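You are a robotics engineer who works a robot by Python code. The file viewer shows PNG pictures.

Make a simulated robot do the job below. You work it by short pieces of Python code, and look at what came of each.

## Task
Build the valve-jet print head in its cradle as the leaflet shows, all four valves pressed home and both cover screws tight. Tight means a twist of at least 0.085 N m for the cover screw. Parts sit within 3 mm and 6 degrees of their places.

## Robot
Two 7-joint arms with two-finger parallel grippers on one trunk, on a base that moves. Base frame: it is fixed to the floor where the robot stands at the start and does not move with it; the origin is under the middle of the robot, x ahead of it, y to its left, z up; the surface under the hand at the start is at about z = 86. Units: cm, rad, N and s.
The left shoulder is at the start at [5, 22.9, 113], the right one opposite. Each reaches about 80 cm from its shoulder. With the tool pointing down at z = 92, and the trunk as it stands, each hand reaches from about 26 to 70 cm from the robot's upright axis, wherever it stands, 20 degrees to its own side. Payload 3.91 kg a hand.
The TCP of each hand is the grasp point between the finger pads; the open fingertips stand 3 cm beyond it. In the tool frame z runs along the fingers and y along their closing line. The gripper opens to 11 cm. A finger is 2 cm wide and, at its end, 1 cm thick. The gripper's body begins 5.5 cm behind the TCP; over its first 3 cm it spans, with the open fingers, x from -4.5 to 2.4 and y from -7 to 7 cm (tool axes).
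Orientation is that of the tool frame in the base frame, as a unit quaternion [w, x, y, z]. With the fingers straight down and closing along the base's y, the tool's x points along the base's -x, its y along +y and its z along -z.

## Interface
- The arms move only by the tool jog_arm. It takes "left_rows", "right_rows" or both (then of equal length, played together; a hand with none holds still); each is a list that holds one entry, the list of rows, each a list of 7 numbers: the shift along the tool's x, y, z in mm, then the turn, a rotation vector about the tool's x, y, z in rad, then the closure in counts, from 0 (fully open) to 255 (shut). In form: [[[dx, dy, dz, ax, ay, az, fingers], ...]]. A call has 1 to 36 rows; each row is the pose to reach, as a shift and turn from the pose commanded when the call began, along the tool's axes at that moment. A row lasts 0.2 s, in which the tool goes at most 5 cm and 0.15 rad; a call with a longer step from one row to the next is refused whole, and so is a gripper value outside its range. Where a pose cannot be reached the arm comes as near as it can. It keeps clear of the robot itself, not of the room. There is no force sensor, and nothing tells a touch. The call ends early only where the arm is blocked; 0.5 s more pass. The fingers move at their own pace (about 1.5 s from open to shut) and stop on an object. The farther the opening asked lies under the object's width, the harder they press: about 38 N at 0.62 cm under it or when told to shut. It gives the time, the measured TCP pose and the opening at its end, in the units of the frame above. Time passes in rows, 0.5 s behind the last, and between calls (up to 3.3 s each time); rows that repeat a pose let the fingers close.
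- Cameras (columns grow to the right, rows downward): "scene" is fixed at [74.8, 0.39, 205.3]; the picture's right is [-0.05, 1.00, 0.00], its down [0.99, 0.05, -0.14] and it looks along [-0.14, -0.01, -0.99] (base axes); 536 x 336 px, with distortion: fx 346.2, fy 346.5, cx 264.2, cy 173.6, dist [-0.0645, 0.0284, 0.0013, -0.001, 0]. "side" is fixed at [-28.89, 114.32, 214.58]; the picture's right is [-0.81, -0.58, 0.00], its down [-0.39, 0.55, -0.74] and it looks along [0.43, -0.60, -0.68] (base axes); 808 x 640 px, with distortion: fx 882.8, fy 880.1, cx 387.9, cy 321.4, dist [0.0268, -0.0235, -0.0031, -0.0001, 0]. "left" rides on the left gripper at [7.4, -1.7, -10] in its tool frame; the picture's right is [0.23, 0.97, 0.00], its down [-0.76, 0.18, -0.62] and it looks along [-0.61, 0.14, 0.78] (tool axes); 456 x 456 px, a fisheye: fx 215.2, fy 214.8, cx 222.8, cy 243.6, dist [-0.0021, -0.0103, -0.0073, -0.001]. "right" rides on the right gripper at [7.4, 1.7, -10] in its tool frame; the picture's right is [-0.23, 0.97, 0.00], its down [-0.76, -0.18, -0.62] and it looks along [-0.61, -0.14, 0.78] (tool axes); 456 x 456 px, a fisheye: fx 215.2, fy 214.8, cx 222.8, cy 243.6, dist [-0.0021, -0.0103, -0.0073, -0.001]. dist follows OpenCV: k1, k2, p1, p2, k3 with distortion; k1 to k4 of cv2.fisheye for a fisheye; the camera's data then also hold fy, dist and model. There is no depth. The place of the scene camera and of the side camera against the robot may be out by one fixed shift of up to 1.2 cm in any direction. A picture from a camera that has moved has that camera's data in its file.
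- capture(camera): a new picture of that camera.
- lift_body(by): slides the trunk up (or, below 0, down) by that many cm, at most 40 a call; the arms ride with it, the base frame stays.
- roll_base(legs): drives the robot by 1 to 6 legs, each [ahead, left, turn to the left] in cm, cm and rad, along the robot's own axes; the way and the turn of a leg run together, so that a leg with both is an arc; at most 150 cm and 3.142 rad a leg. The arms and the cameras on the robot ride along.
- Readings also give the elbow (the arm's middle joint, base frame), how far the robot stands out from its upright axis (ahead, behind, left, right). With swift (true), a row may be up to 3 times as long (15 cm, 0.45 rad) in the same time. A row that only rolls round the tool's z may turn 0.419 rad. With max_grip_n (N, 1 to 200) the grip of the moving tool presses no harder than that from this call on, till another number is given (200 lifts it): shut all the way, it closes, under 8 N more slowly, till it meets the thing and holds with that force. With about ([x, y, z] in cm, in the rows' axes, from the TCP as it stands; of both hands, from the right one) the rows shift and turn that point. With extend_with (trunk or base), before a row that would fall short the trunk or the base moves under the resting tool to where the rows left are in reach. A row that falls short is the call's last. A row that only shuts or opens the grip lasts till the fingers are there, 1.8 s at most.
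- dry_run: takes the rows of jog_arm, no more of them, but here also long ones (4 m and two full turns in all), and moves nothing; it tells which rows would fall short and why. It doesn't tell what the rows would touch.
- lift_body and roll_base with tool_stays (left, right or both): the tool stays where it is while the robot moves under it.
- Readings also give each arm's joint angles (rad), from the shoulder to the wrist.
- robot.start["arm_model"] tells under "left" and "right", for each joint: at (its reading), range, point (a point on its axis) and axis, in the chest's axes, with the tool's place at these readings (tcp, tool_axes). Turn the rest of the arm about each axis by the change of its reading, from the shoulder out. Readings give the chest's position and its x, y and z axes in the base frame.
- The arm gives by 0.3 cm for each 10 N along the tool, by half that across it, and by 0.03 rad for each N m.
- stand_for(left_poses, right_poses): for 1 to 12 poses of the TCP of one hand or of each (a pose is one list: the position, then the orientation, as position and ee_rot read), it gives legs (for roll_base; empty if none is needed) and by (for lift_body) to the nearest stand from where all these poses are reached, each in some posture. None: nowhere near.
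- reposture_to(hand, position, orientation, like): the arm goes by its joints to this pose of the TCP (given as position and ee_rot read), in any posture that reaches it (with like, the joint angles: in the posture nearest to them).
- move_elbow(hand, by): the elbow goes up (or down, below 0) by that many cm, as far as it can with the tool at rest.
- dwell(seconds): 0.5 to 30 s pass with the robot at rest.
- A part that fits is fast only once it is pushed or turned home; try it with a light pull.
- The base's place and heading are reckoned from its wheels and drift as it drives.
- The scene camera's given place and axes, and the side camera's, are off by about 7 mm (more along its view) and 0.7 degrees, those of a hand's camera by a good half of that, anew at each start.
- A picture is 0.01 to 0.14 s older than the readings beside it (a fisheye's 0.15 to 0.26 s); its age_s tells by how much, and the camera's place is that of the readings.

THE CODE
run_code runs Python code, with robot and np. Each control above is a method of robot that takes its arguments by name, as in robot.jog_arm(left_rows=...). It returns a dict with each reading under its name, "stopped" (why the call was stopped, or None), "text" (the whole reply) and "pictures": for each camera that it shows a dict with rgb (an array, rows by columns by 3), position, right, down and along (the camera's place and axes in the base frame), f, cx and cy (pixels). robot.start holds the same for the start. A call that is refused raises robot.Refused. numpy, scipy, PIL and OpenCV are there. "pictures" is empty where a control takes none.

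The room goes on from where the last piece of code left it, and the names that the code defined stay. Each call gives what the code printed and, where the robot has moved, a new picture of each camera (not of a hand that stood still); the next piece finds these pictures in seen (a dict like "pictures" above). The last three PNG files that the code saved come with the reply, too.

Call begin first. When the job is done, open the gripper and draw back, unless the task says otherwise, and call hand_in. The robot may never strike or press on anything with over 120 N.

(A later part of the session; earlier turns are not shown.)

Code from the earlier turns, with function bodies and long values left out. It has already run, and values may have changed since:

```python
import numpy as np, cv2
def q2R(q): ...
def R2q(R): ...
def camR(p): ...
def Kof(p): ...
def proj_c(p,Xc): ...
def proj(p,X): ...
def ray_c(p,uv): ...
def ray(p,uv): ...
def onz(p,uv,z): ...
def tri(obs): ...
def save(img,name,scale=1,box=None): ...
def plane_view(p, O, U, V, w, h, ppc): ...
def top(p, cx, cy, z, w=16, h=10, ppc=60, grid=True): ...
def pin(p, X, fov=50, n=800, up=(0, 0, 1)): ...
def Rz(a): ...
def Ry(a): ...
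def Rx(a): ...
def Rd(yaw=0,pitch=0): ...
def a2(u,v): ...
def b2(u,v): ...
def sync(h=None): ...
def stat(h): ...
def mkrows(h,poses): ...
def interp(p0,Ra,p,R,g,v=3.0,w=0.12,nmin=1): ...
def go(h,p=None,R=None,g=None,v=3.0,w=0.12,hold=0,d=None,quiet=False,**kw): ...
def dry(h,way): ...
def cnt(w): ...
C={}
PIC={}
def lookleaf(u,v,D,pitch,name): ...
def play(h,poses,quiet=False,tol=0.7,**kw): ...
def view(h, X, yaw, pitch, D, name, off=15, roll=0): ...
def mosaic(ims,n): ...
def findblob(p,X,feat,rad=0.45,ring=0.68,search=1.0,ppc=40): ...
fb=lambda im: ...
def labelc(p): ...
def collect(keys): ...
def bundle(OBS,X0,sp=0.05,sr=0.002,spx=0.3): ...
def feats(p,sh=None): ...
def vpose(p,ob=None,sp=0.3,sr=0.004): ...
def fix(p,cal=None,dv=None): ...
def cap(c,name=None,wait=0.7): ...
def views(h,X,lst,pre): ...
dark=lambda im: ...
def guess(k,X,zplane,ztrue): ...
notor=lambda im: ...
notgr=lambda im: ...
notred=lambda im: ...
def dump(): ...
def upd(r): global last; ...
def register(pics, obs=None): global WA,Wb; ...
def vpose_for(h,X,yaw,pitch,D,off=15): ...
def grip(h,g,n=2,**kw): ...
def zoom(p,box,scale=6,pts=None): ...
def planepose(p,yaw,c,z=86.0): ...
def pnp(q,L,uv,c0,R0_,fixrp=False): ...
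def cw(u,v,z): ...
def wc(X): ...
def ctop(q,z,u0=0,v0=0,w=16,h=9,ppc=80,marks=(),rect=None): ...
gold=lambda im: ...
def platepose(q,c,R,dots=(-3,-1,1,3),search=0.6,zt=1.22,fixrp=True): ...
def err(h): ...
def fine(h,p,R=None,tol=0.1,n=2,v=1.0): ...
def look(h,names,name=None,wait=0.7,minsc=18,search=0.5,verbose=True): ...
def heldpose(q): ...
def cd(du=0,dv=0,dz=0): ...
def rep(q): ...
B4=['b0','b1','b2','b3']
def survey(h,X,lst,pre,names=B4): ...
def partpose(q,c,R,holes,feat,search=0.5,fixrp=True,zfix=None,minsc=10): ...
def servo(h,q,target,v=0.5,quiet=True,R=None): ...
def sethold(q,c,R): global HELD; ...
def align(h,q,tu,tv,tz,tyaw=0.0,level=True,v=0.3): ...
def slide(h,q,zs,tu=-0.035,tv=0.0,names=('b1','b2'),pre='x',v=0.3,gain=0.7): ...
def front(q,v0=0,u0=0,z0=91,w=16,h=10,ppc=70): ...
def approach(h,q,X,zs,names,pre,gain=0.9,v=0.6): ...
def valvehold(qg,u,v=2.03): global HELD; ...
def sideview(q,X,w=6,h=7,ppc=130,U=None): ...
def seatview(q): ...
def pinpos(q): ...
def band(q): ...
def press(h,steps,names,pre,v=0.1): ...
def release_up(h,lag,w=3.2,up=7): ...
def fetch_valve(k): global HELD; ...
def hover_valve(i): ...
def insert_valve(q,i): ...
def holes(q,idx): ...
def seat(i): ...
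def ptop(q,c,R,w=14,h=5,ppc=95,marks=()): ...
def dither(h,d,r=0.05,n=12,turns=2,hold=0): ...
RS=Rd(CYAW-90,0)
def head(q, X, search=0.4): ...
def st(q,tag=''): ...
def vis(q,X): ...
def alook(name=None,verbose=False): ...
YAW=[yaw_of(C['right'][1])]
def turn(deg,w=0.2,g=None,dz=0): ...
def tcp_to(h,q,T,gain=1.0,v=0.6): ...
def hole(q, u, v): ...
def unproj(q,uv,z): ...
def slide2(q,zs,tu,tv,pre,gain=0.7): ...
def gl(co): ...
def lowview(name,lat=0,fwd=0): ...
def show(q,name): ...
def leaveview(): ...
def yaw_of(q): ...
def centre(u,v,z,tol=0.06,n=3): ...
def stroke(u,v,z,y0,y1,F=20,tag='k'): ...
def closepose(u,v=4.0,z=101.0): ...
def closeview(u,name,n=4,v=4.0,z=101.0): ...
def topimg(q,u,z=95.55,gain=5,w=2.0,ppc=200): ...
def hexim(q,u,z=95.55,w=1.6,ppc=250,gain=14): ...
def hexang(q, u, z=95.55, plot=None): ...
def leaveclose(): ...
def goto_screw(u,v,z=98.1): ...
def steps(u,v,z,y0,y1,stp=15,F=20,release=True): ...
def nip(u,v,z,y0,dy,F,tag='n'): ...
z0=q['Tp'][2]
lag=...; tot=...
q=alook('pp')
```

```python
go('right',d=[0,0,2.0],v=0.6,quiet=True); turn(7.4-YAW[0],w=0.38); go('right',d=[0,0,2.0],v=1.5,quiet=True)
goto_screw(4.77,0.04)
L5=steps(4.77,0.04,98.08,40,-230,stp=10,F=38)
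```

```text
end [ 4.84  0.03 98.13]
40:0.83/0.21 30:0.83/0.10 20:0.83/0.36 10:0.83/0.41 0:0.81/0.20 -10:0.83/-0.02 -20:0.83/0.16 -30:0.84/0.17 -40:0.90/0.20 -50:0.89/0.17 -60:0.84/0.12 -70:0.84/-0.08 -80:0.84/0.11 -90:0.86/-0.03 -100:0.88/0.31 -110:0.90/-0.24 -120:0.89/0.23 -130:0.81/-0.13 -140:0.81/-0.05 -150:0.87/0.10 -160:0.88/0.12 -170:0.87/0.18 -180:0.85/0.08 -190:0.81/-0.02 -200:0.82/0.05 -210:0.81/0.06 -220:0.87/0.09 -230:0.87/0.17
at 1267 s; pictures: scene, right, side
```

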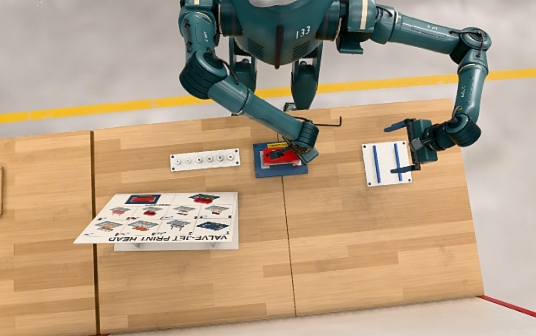

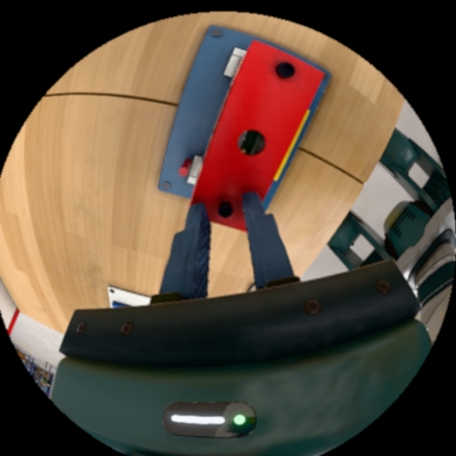

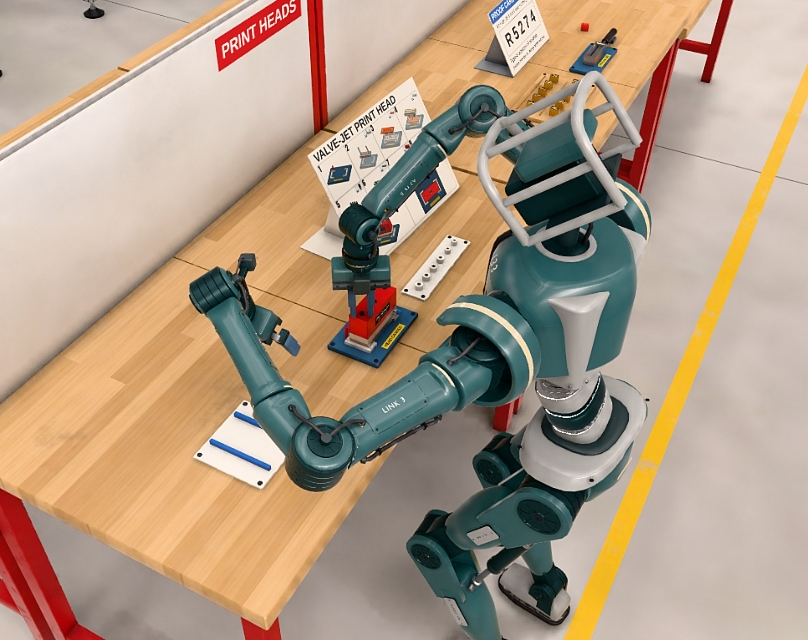

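```python
L6=steps(4.79,0.03,98.08,43,-157,stp=10,F=200)
```

```text
end [ 4.75  0.07 98.17]
43:0.82/-0.22 33:0.78/0.21 23:0.79/0.29 13:0.79/0.52 3:0.79/0.52 -7:0.83/0.55 -17:0.87/0.17 -27:0.87/-0.10 -37:0.81/0.13 -47:0.77/-0.06 -57:0.78/0.41 -67:0.85/0.38 -77:0.86/-0.05 -87:0.86/-0.03 -97:0.84/-0.16 -107:0.79/-0.28 -117:0.77/0.21 -127:0.83/0.20 -137:0.85/-0.07 -147:0.85/0.32 -157:0.85/-0.19
at 1289 s; pictures: scene, right, side
```

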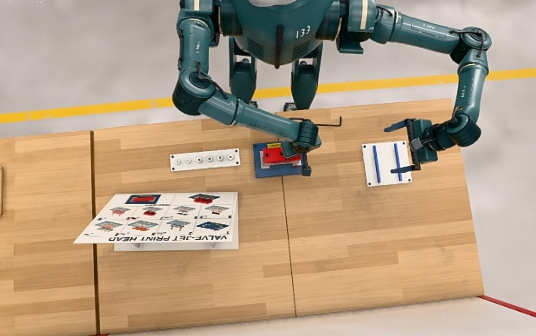

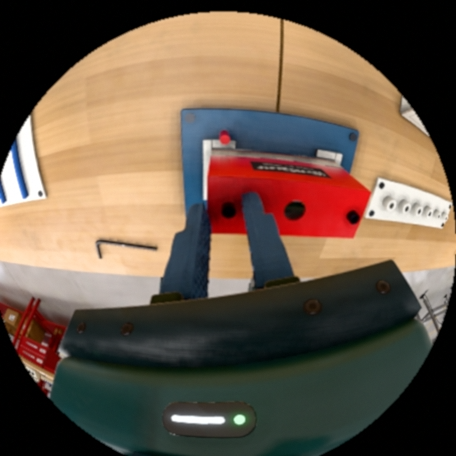

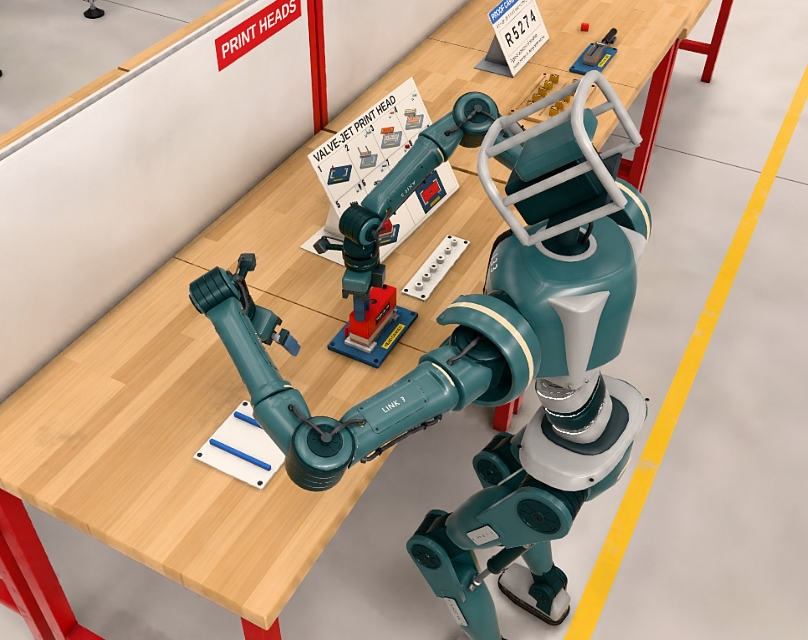

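```python
go('right',d=[0,0,2.0],v=0.6,quiet=True); turn(7.4-YAW[0],w=0.38); go('right',d=[0,0,2.0],v=1.5,quiet=True)
goto_screw(-4.64,0.02)
L7=steps(-4.64,0.02,98.08,5,-135,stp=10,F=200)
go('right',d=[0,0,2.0],v=0.6,quiet=True); turn(7.4-YAW[0],w=0.38); go('right',d=[0,0,4.0],v=1.5,quiet=True)
q=lowview('lv2'); show(q,'z.png')
```

```text
end [-4.66  0.04 98.21]
5:0.75/-0.10 -5:0.75/0.27 -15:0.81/0.15 -25:0.81/0.26 -35:0.82/0.06 -45:0.82/0.05 -55:0.79/-0.21 -65:0.76/0.03 -75:0.82/0.50 -85:0.84/0.07 -95:0.87/0.19 -105:0.87/0.01 -115:0.81/-0.10 -125:0.72/-0.01 -135:0.74/0.25
at 1322 s; pictures: scene, right, side, z.png
```

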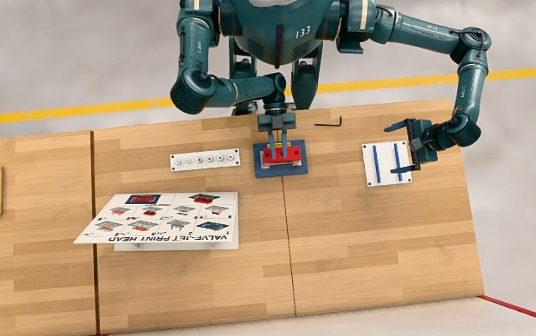

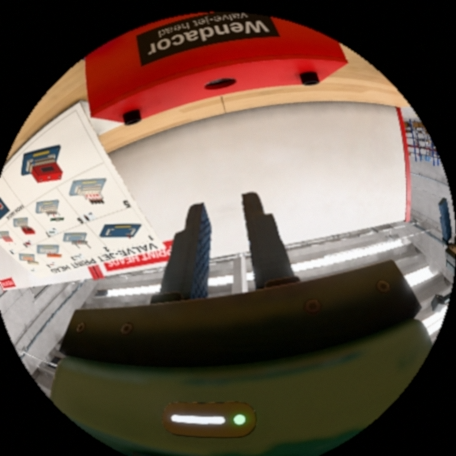

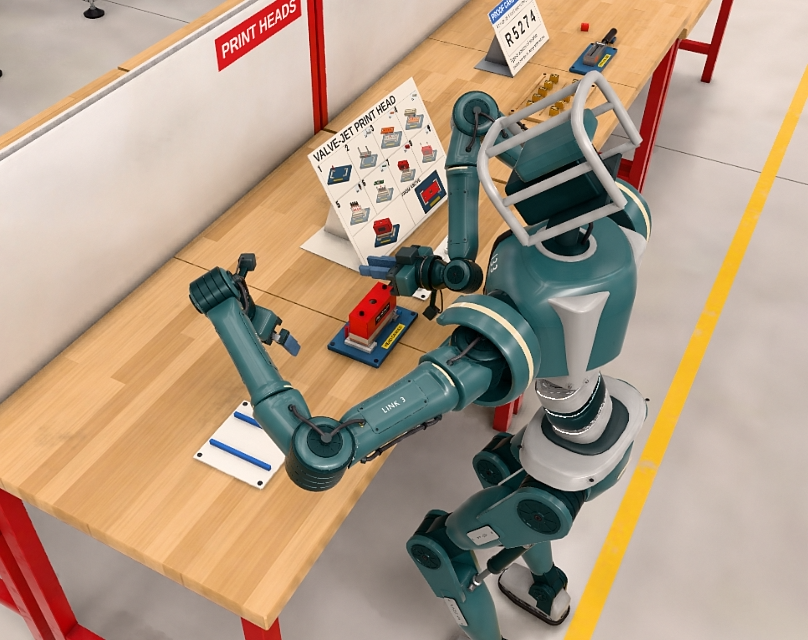

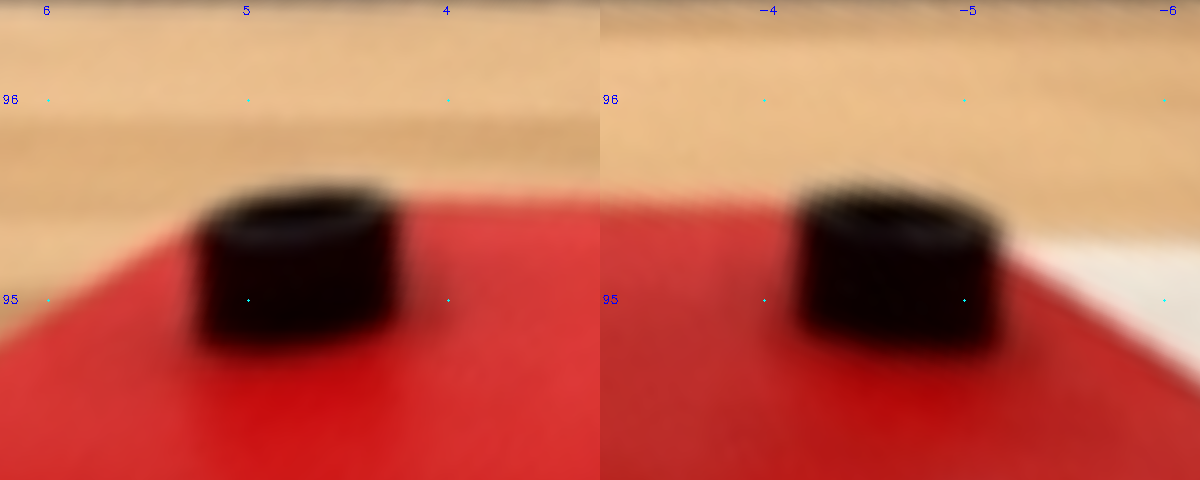

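```python
go('right',d=[0,0,4],v=1.5,quiet=True)
pF,RF=vpose_for('right',cw(0,0,93),7.4,50,19,8); print(wc(pF))
go('right',pF+[0,0,2],RF,v=1.5,quiet=True); go('right',pF,RF,v=1.0,quiet=True)
q=look('right',B4,'fin')
save(np.vstack([front(q,v0=2.9,z0=91.5,w=18,h=11,ppc=55),front(fix(PIC['pcv1']),v0=2.9,z0=91.5,w=18,h=11,ppc=55)]),'z.png')
go('right',d=[0,0,4],v=1.5,quiet=True); go('right',cw(0,2,111),RS,v=2.0,quiet=True)
q=look('right',B4,'fin2'); save(np.rot90(cv2.resize(q['rgb'],None,fx=2,fy=2,interpolation=cv2.INTER_CUBIC),2).copy(),'z2.png')
go('right',np.array([46.,-24.,112.]),RS,g=0,v=3.0); grip('right',0)
```

```text
[ -0.752   3.676 102.297]
look ['b2', 'b3'] dv [0.055 0.019 0.084] [ 0.034 -0.017 -0.039] res [-0.03 -0.01  0.02  0.07]
look ['b2', 'b3'] dv [-0.077  0.009  0.105] [ 0.013  0.062 -0.09 ] res [-0.23 -0.12  0.2   0.09]
right t 1332.3 meas [ 46.072 -24.383 111.8  ] err [ 0.072 -0.383 -0.2  ] rot err deg [0.1   0.236 0.021] gap 11.01 stop None
right t 1332.7 meas [ 46.082 -24.343 111.79 ] err [ 0.082 -0.343 -0.21 ] rot err deg [-0.129  0.221 -0.093] gap 11.01 stop None
at 1333 s; pictures: scene, right, side, z.png, z2.png
```

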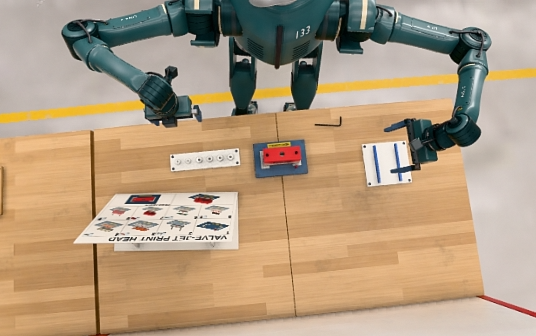

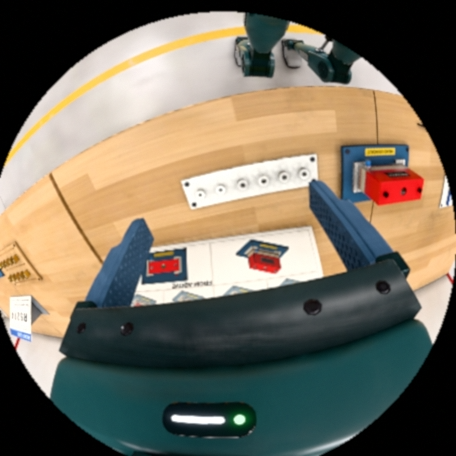

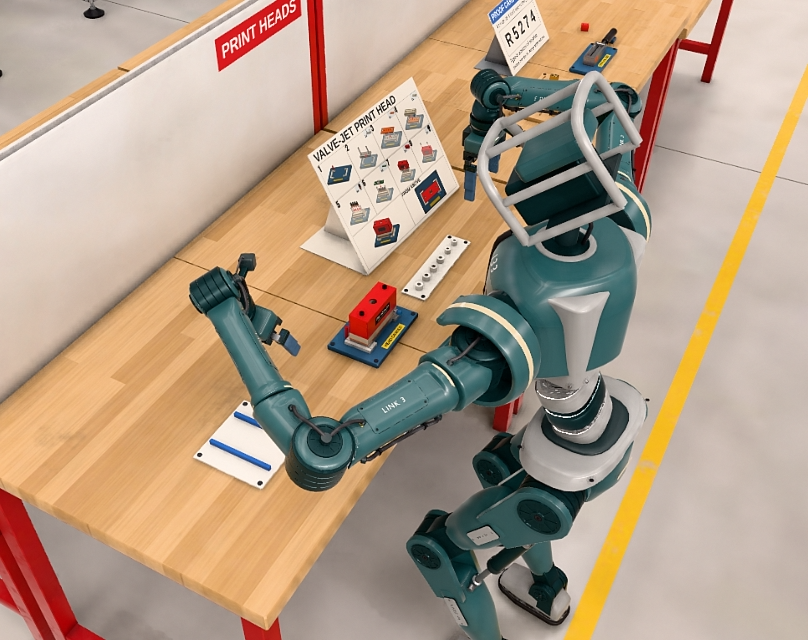

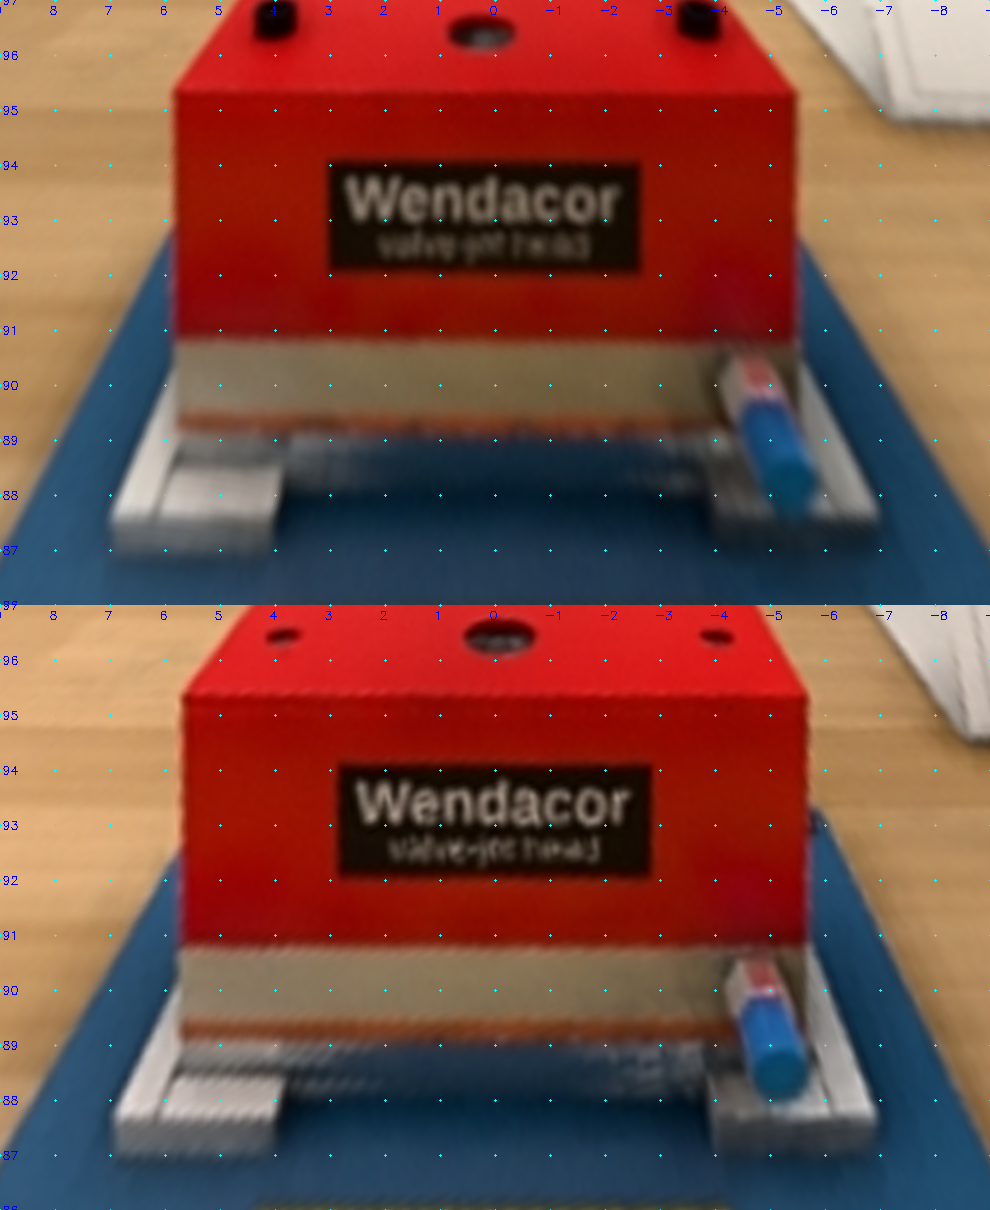

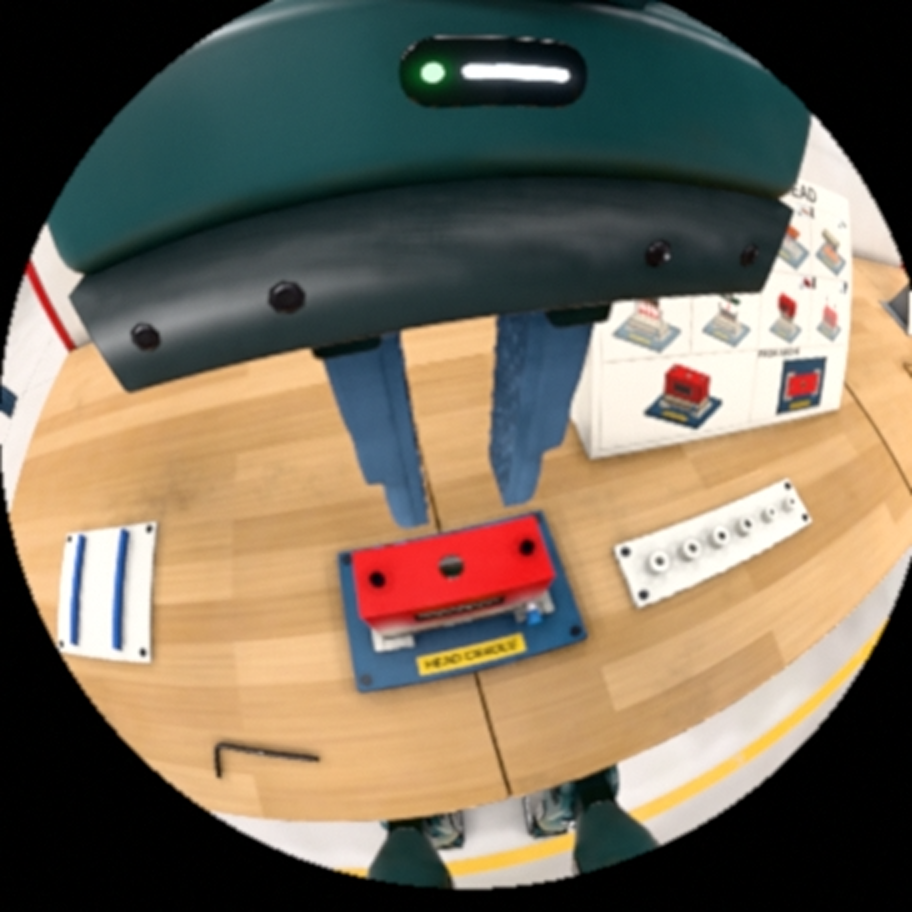

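Request:
hand_in()

```text
Handed in.
```

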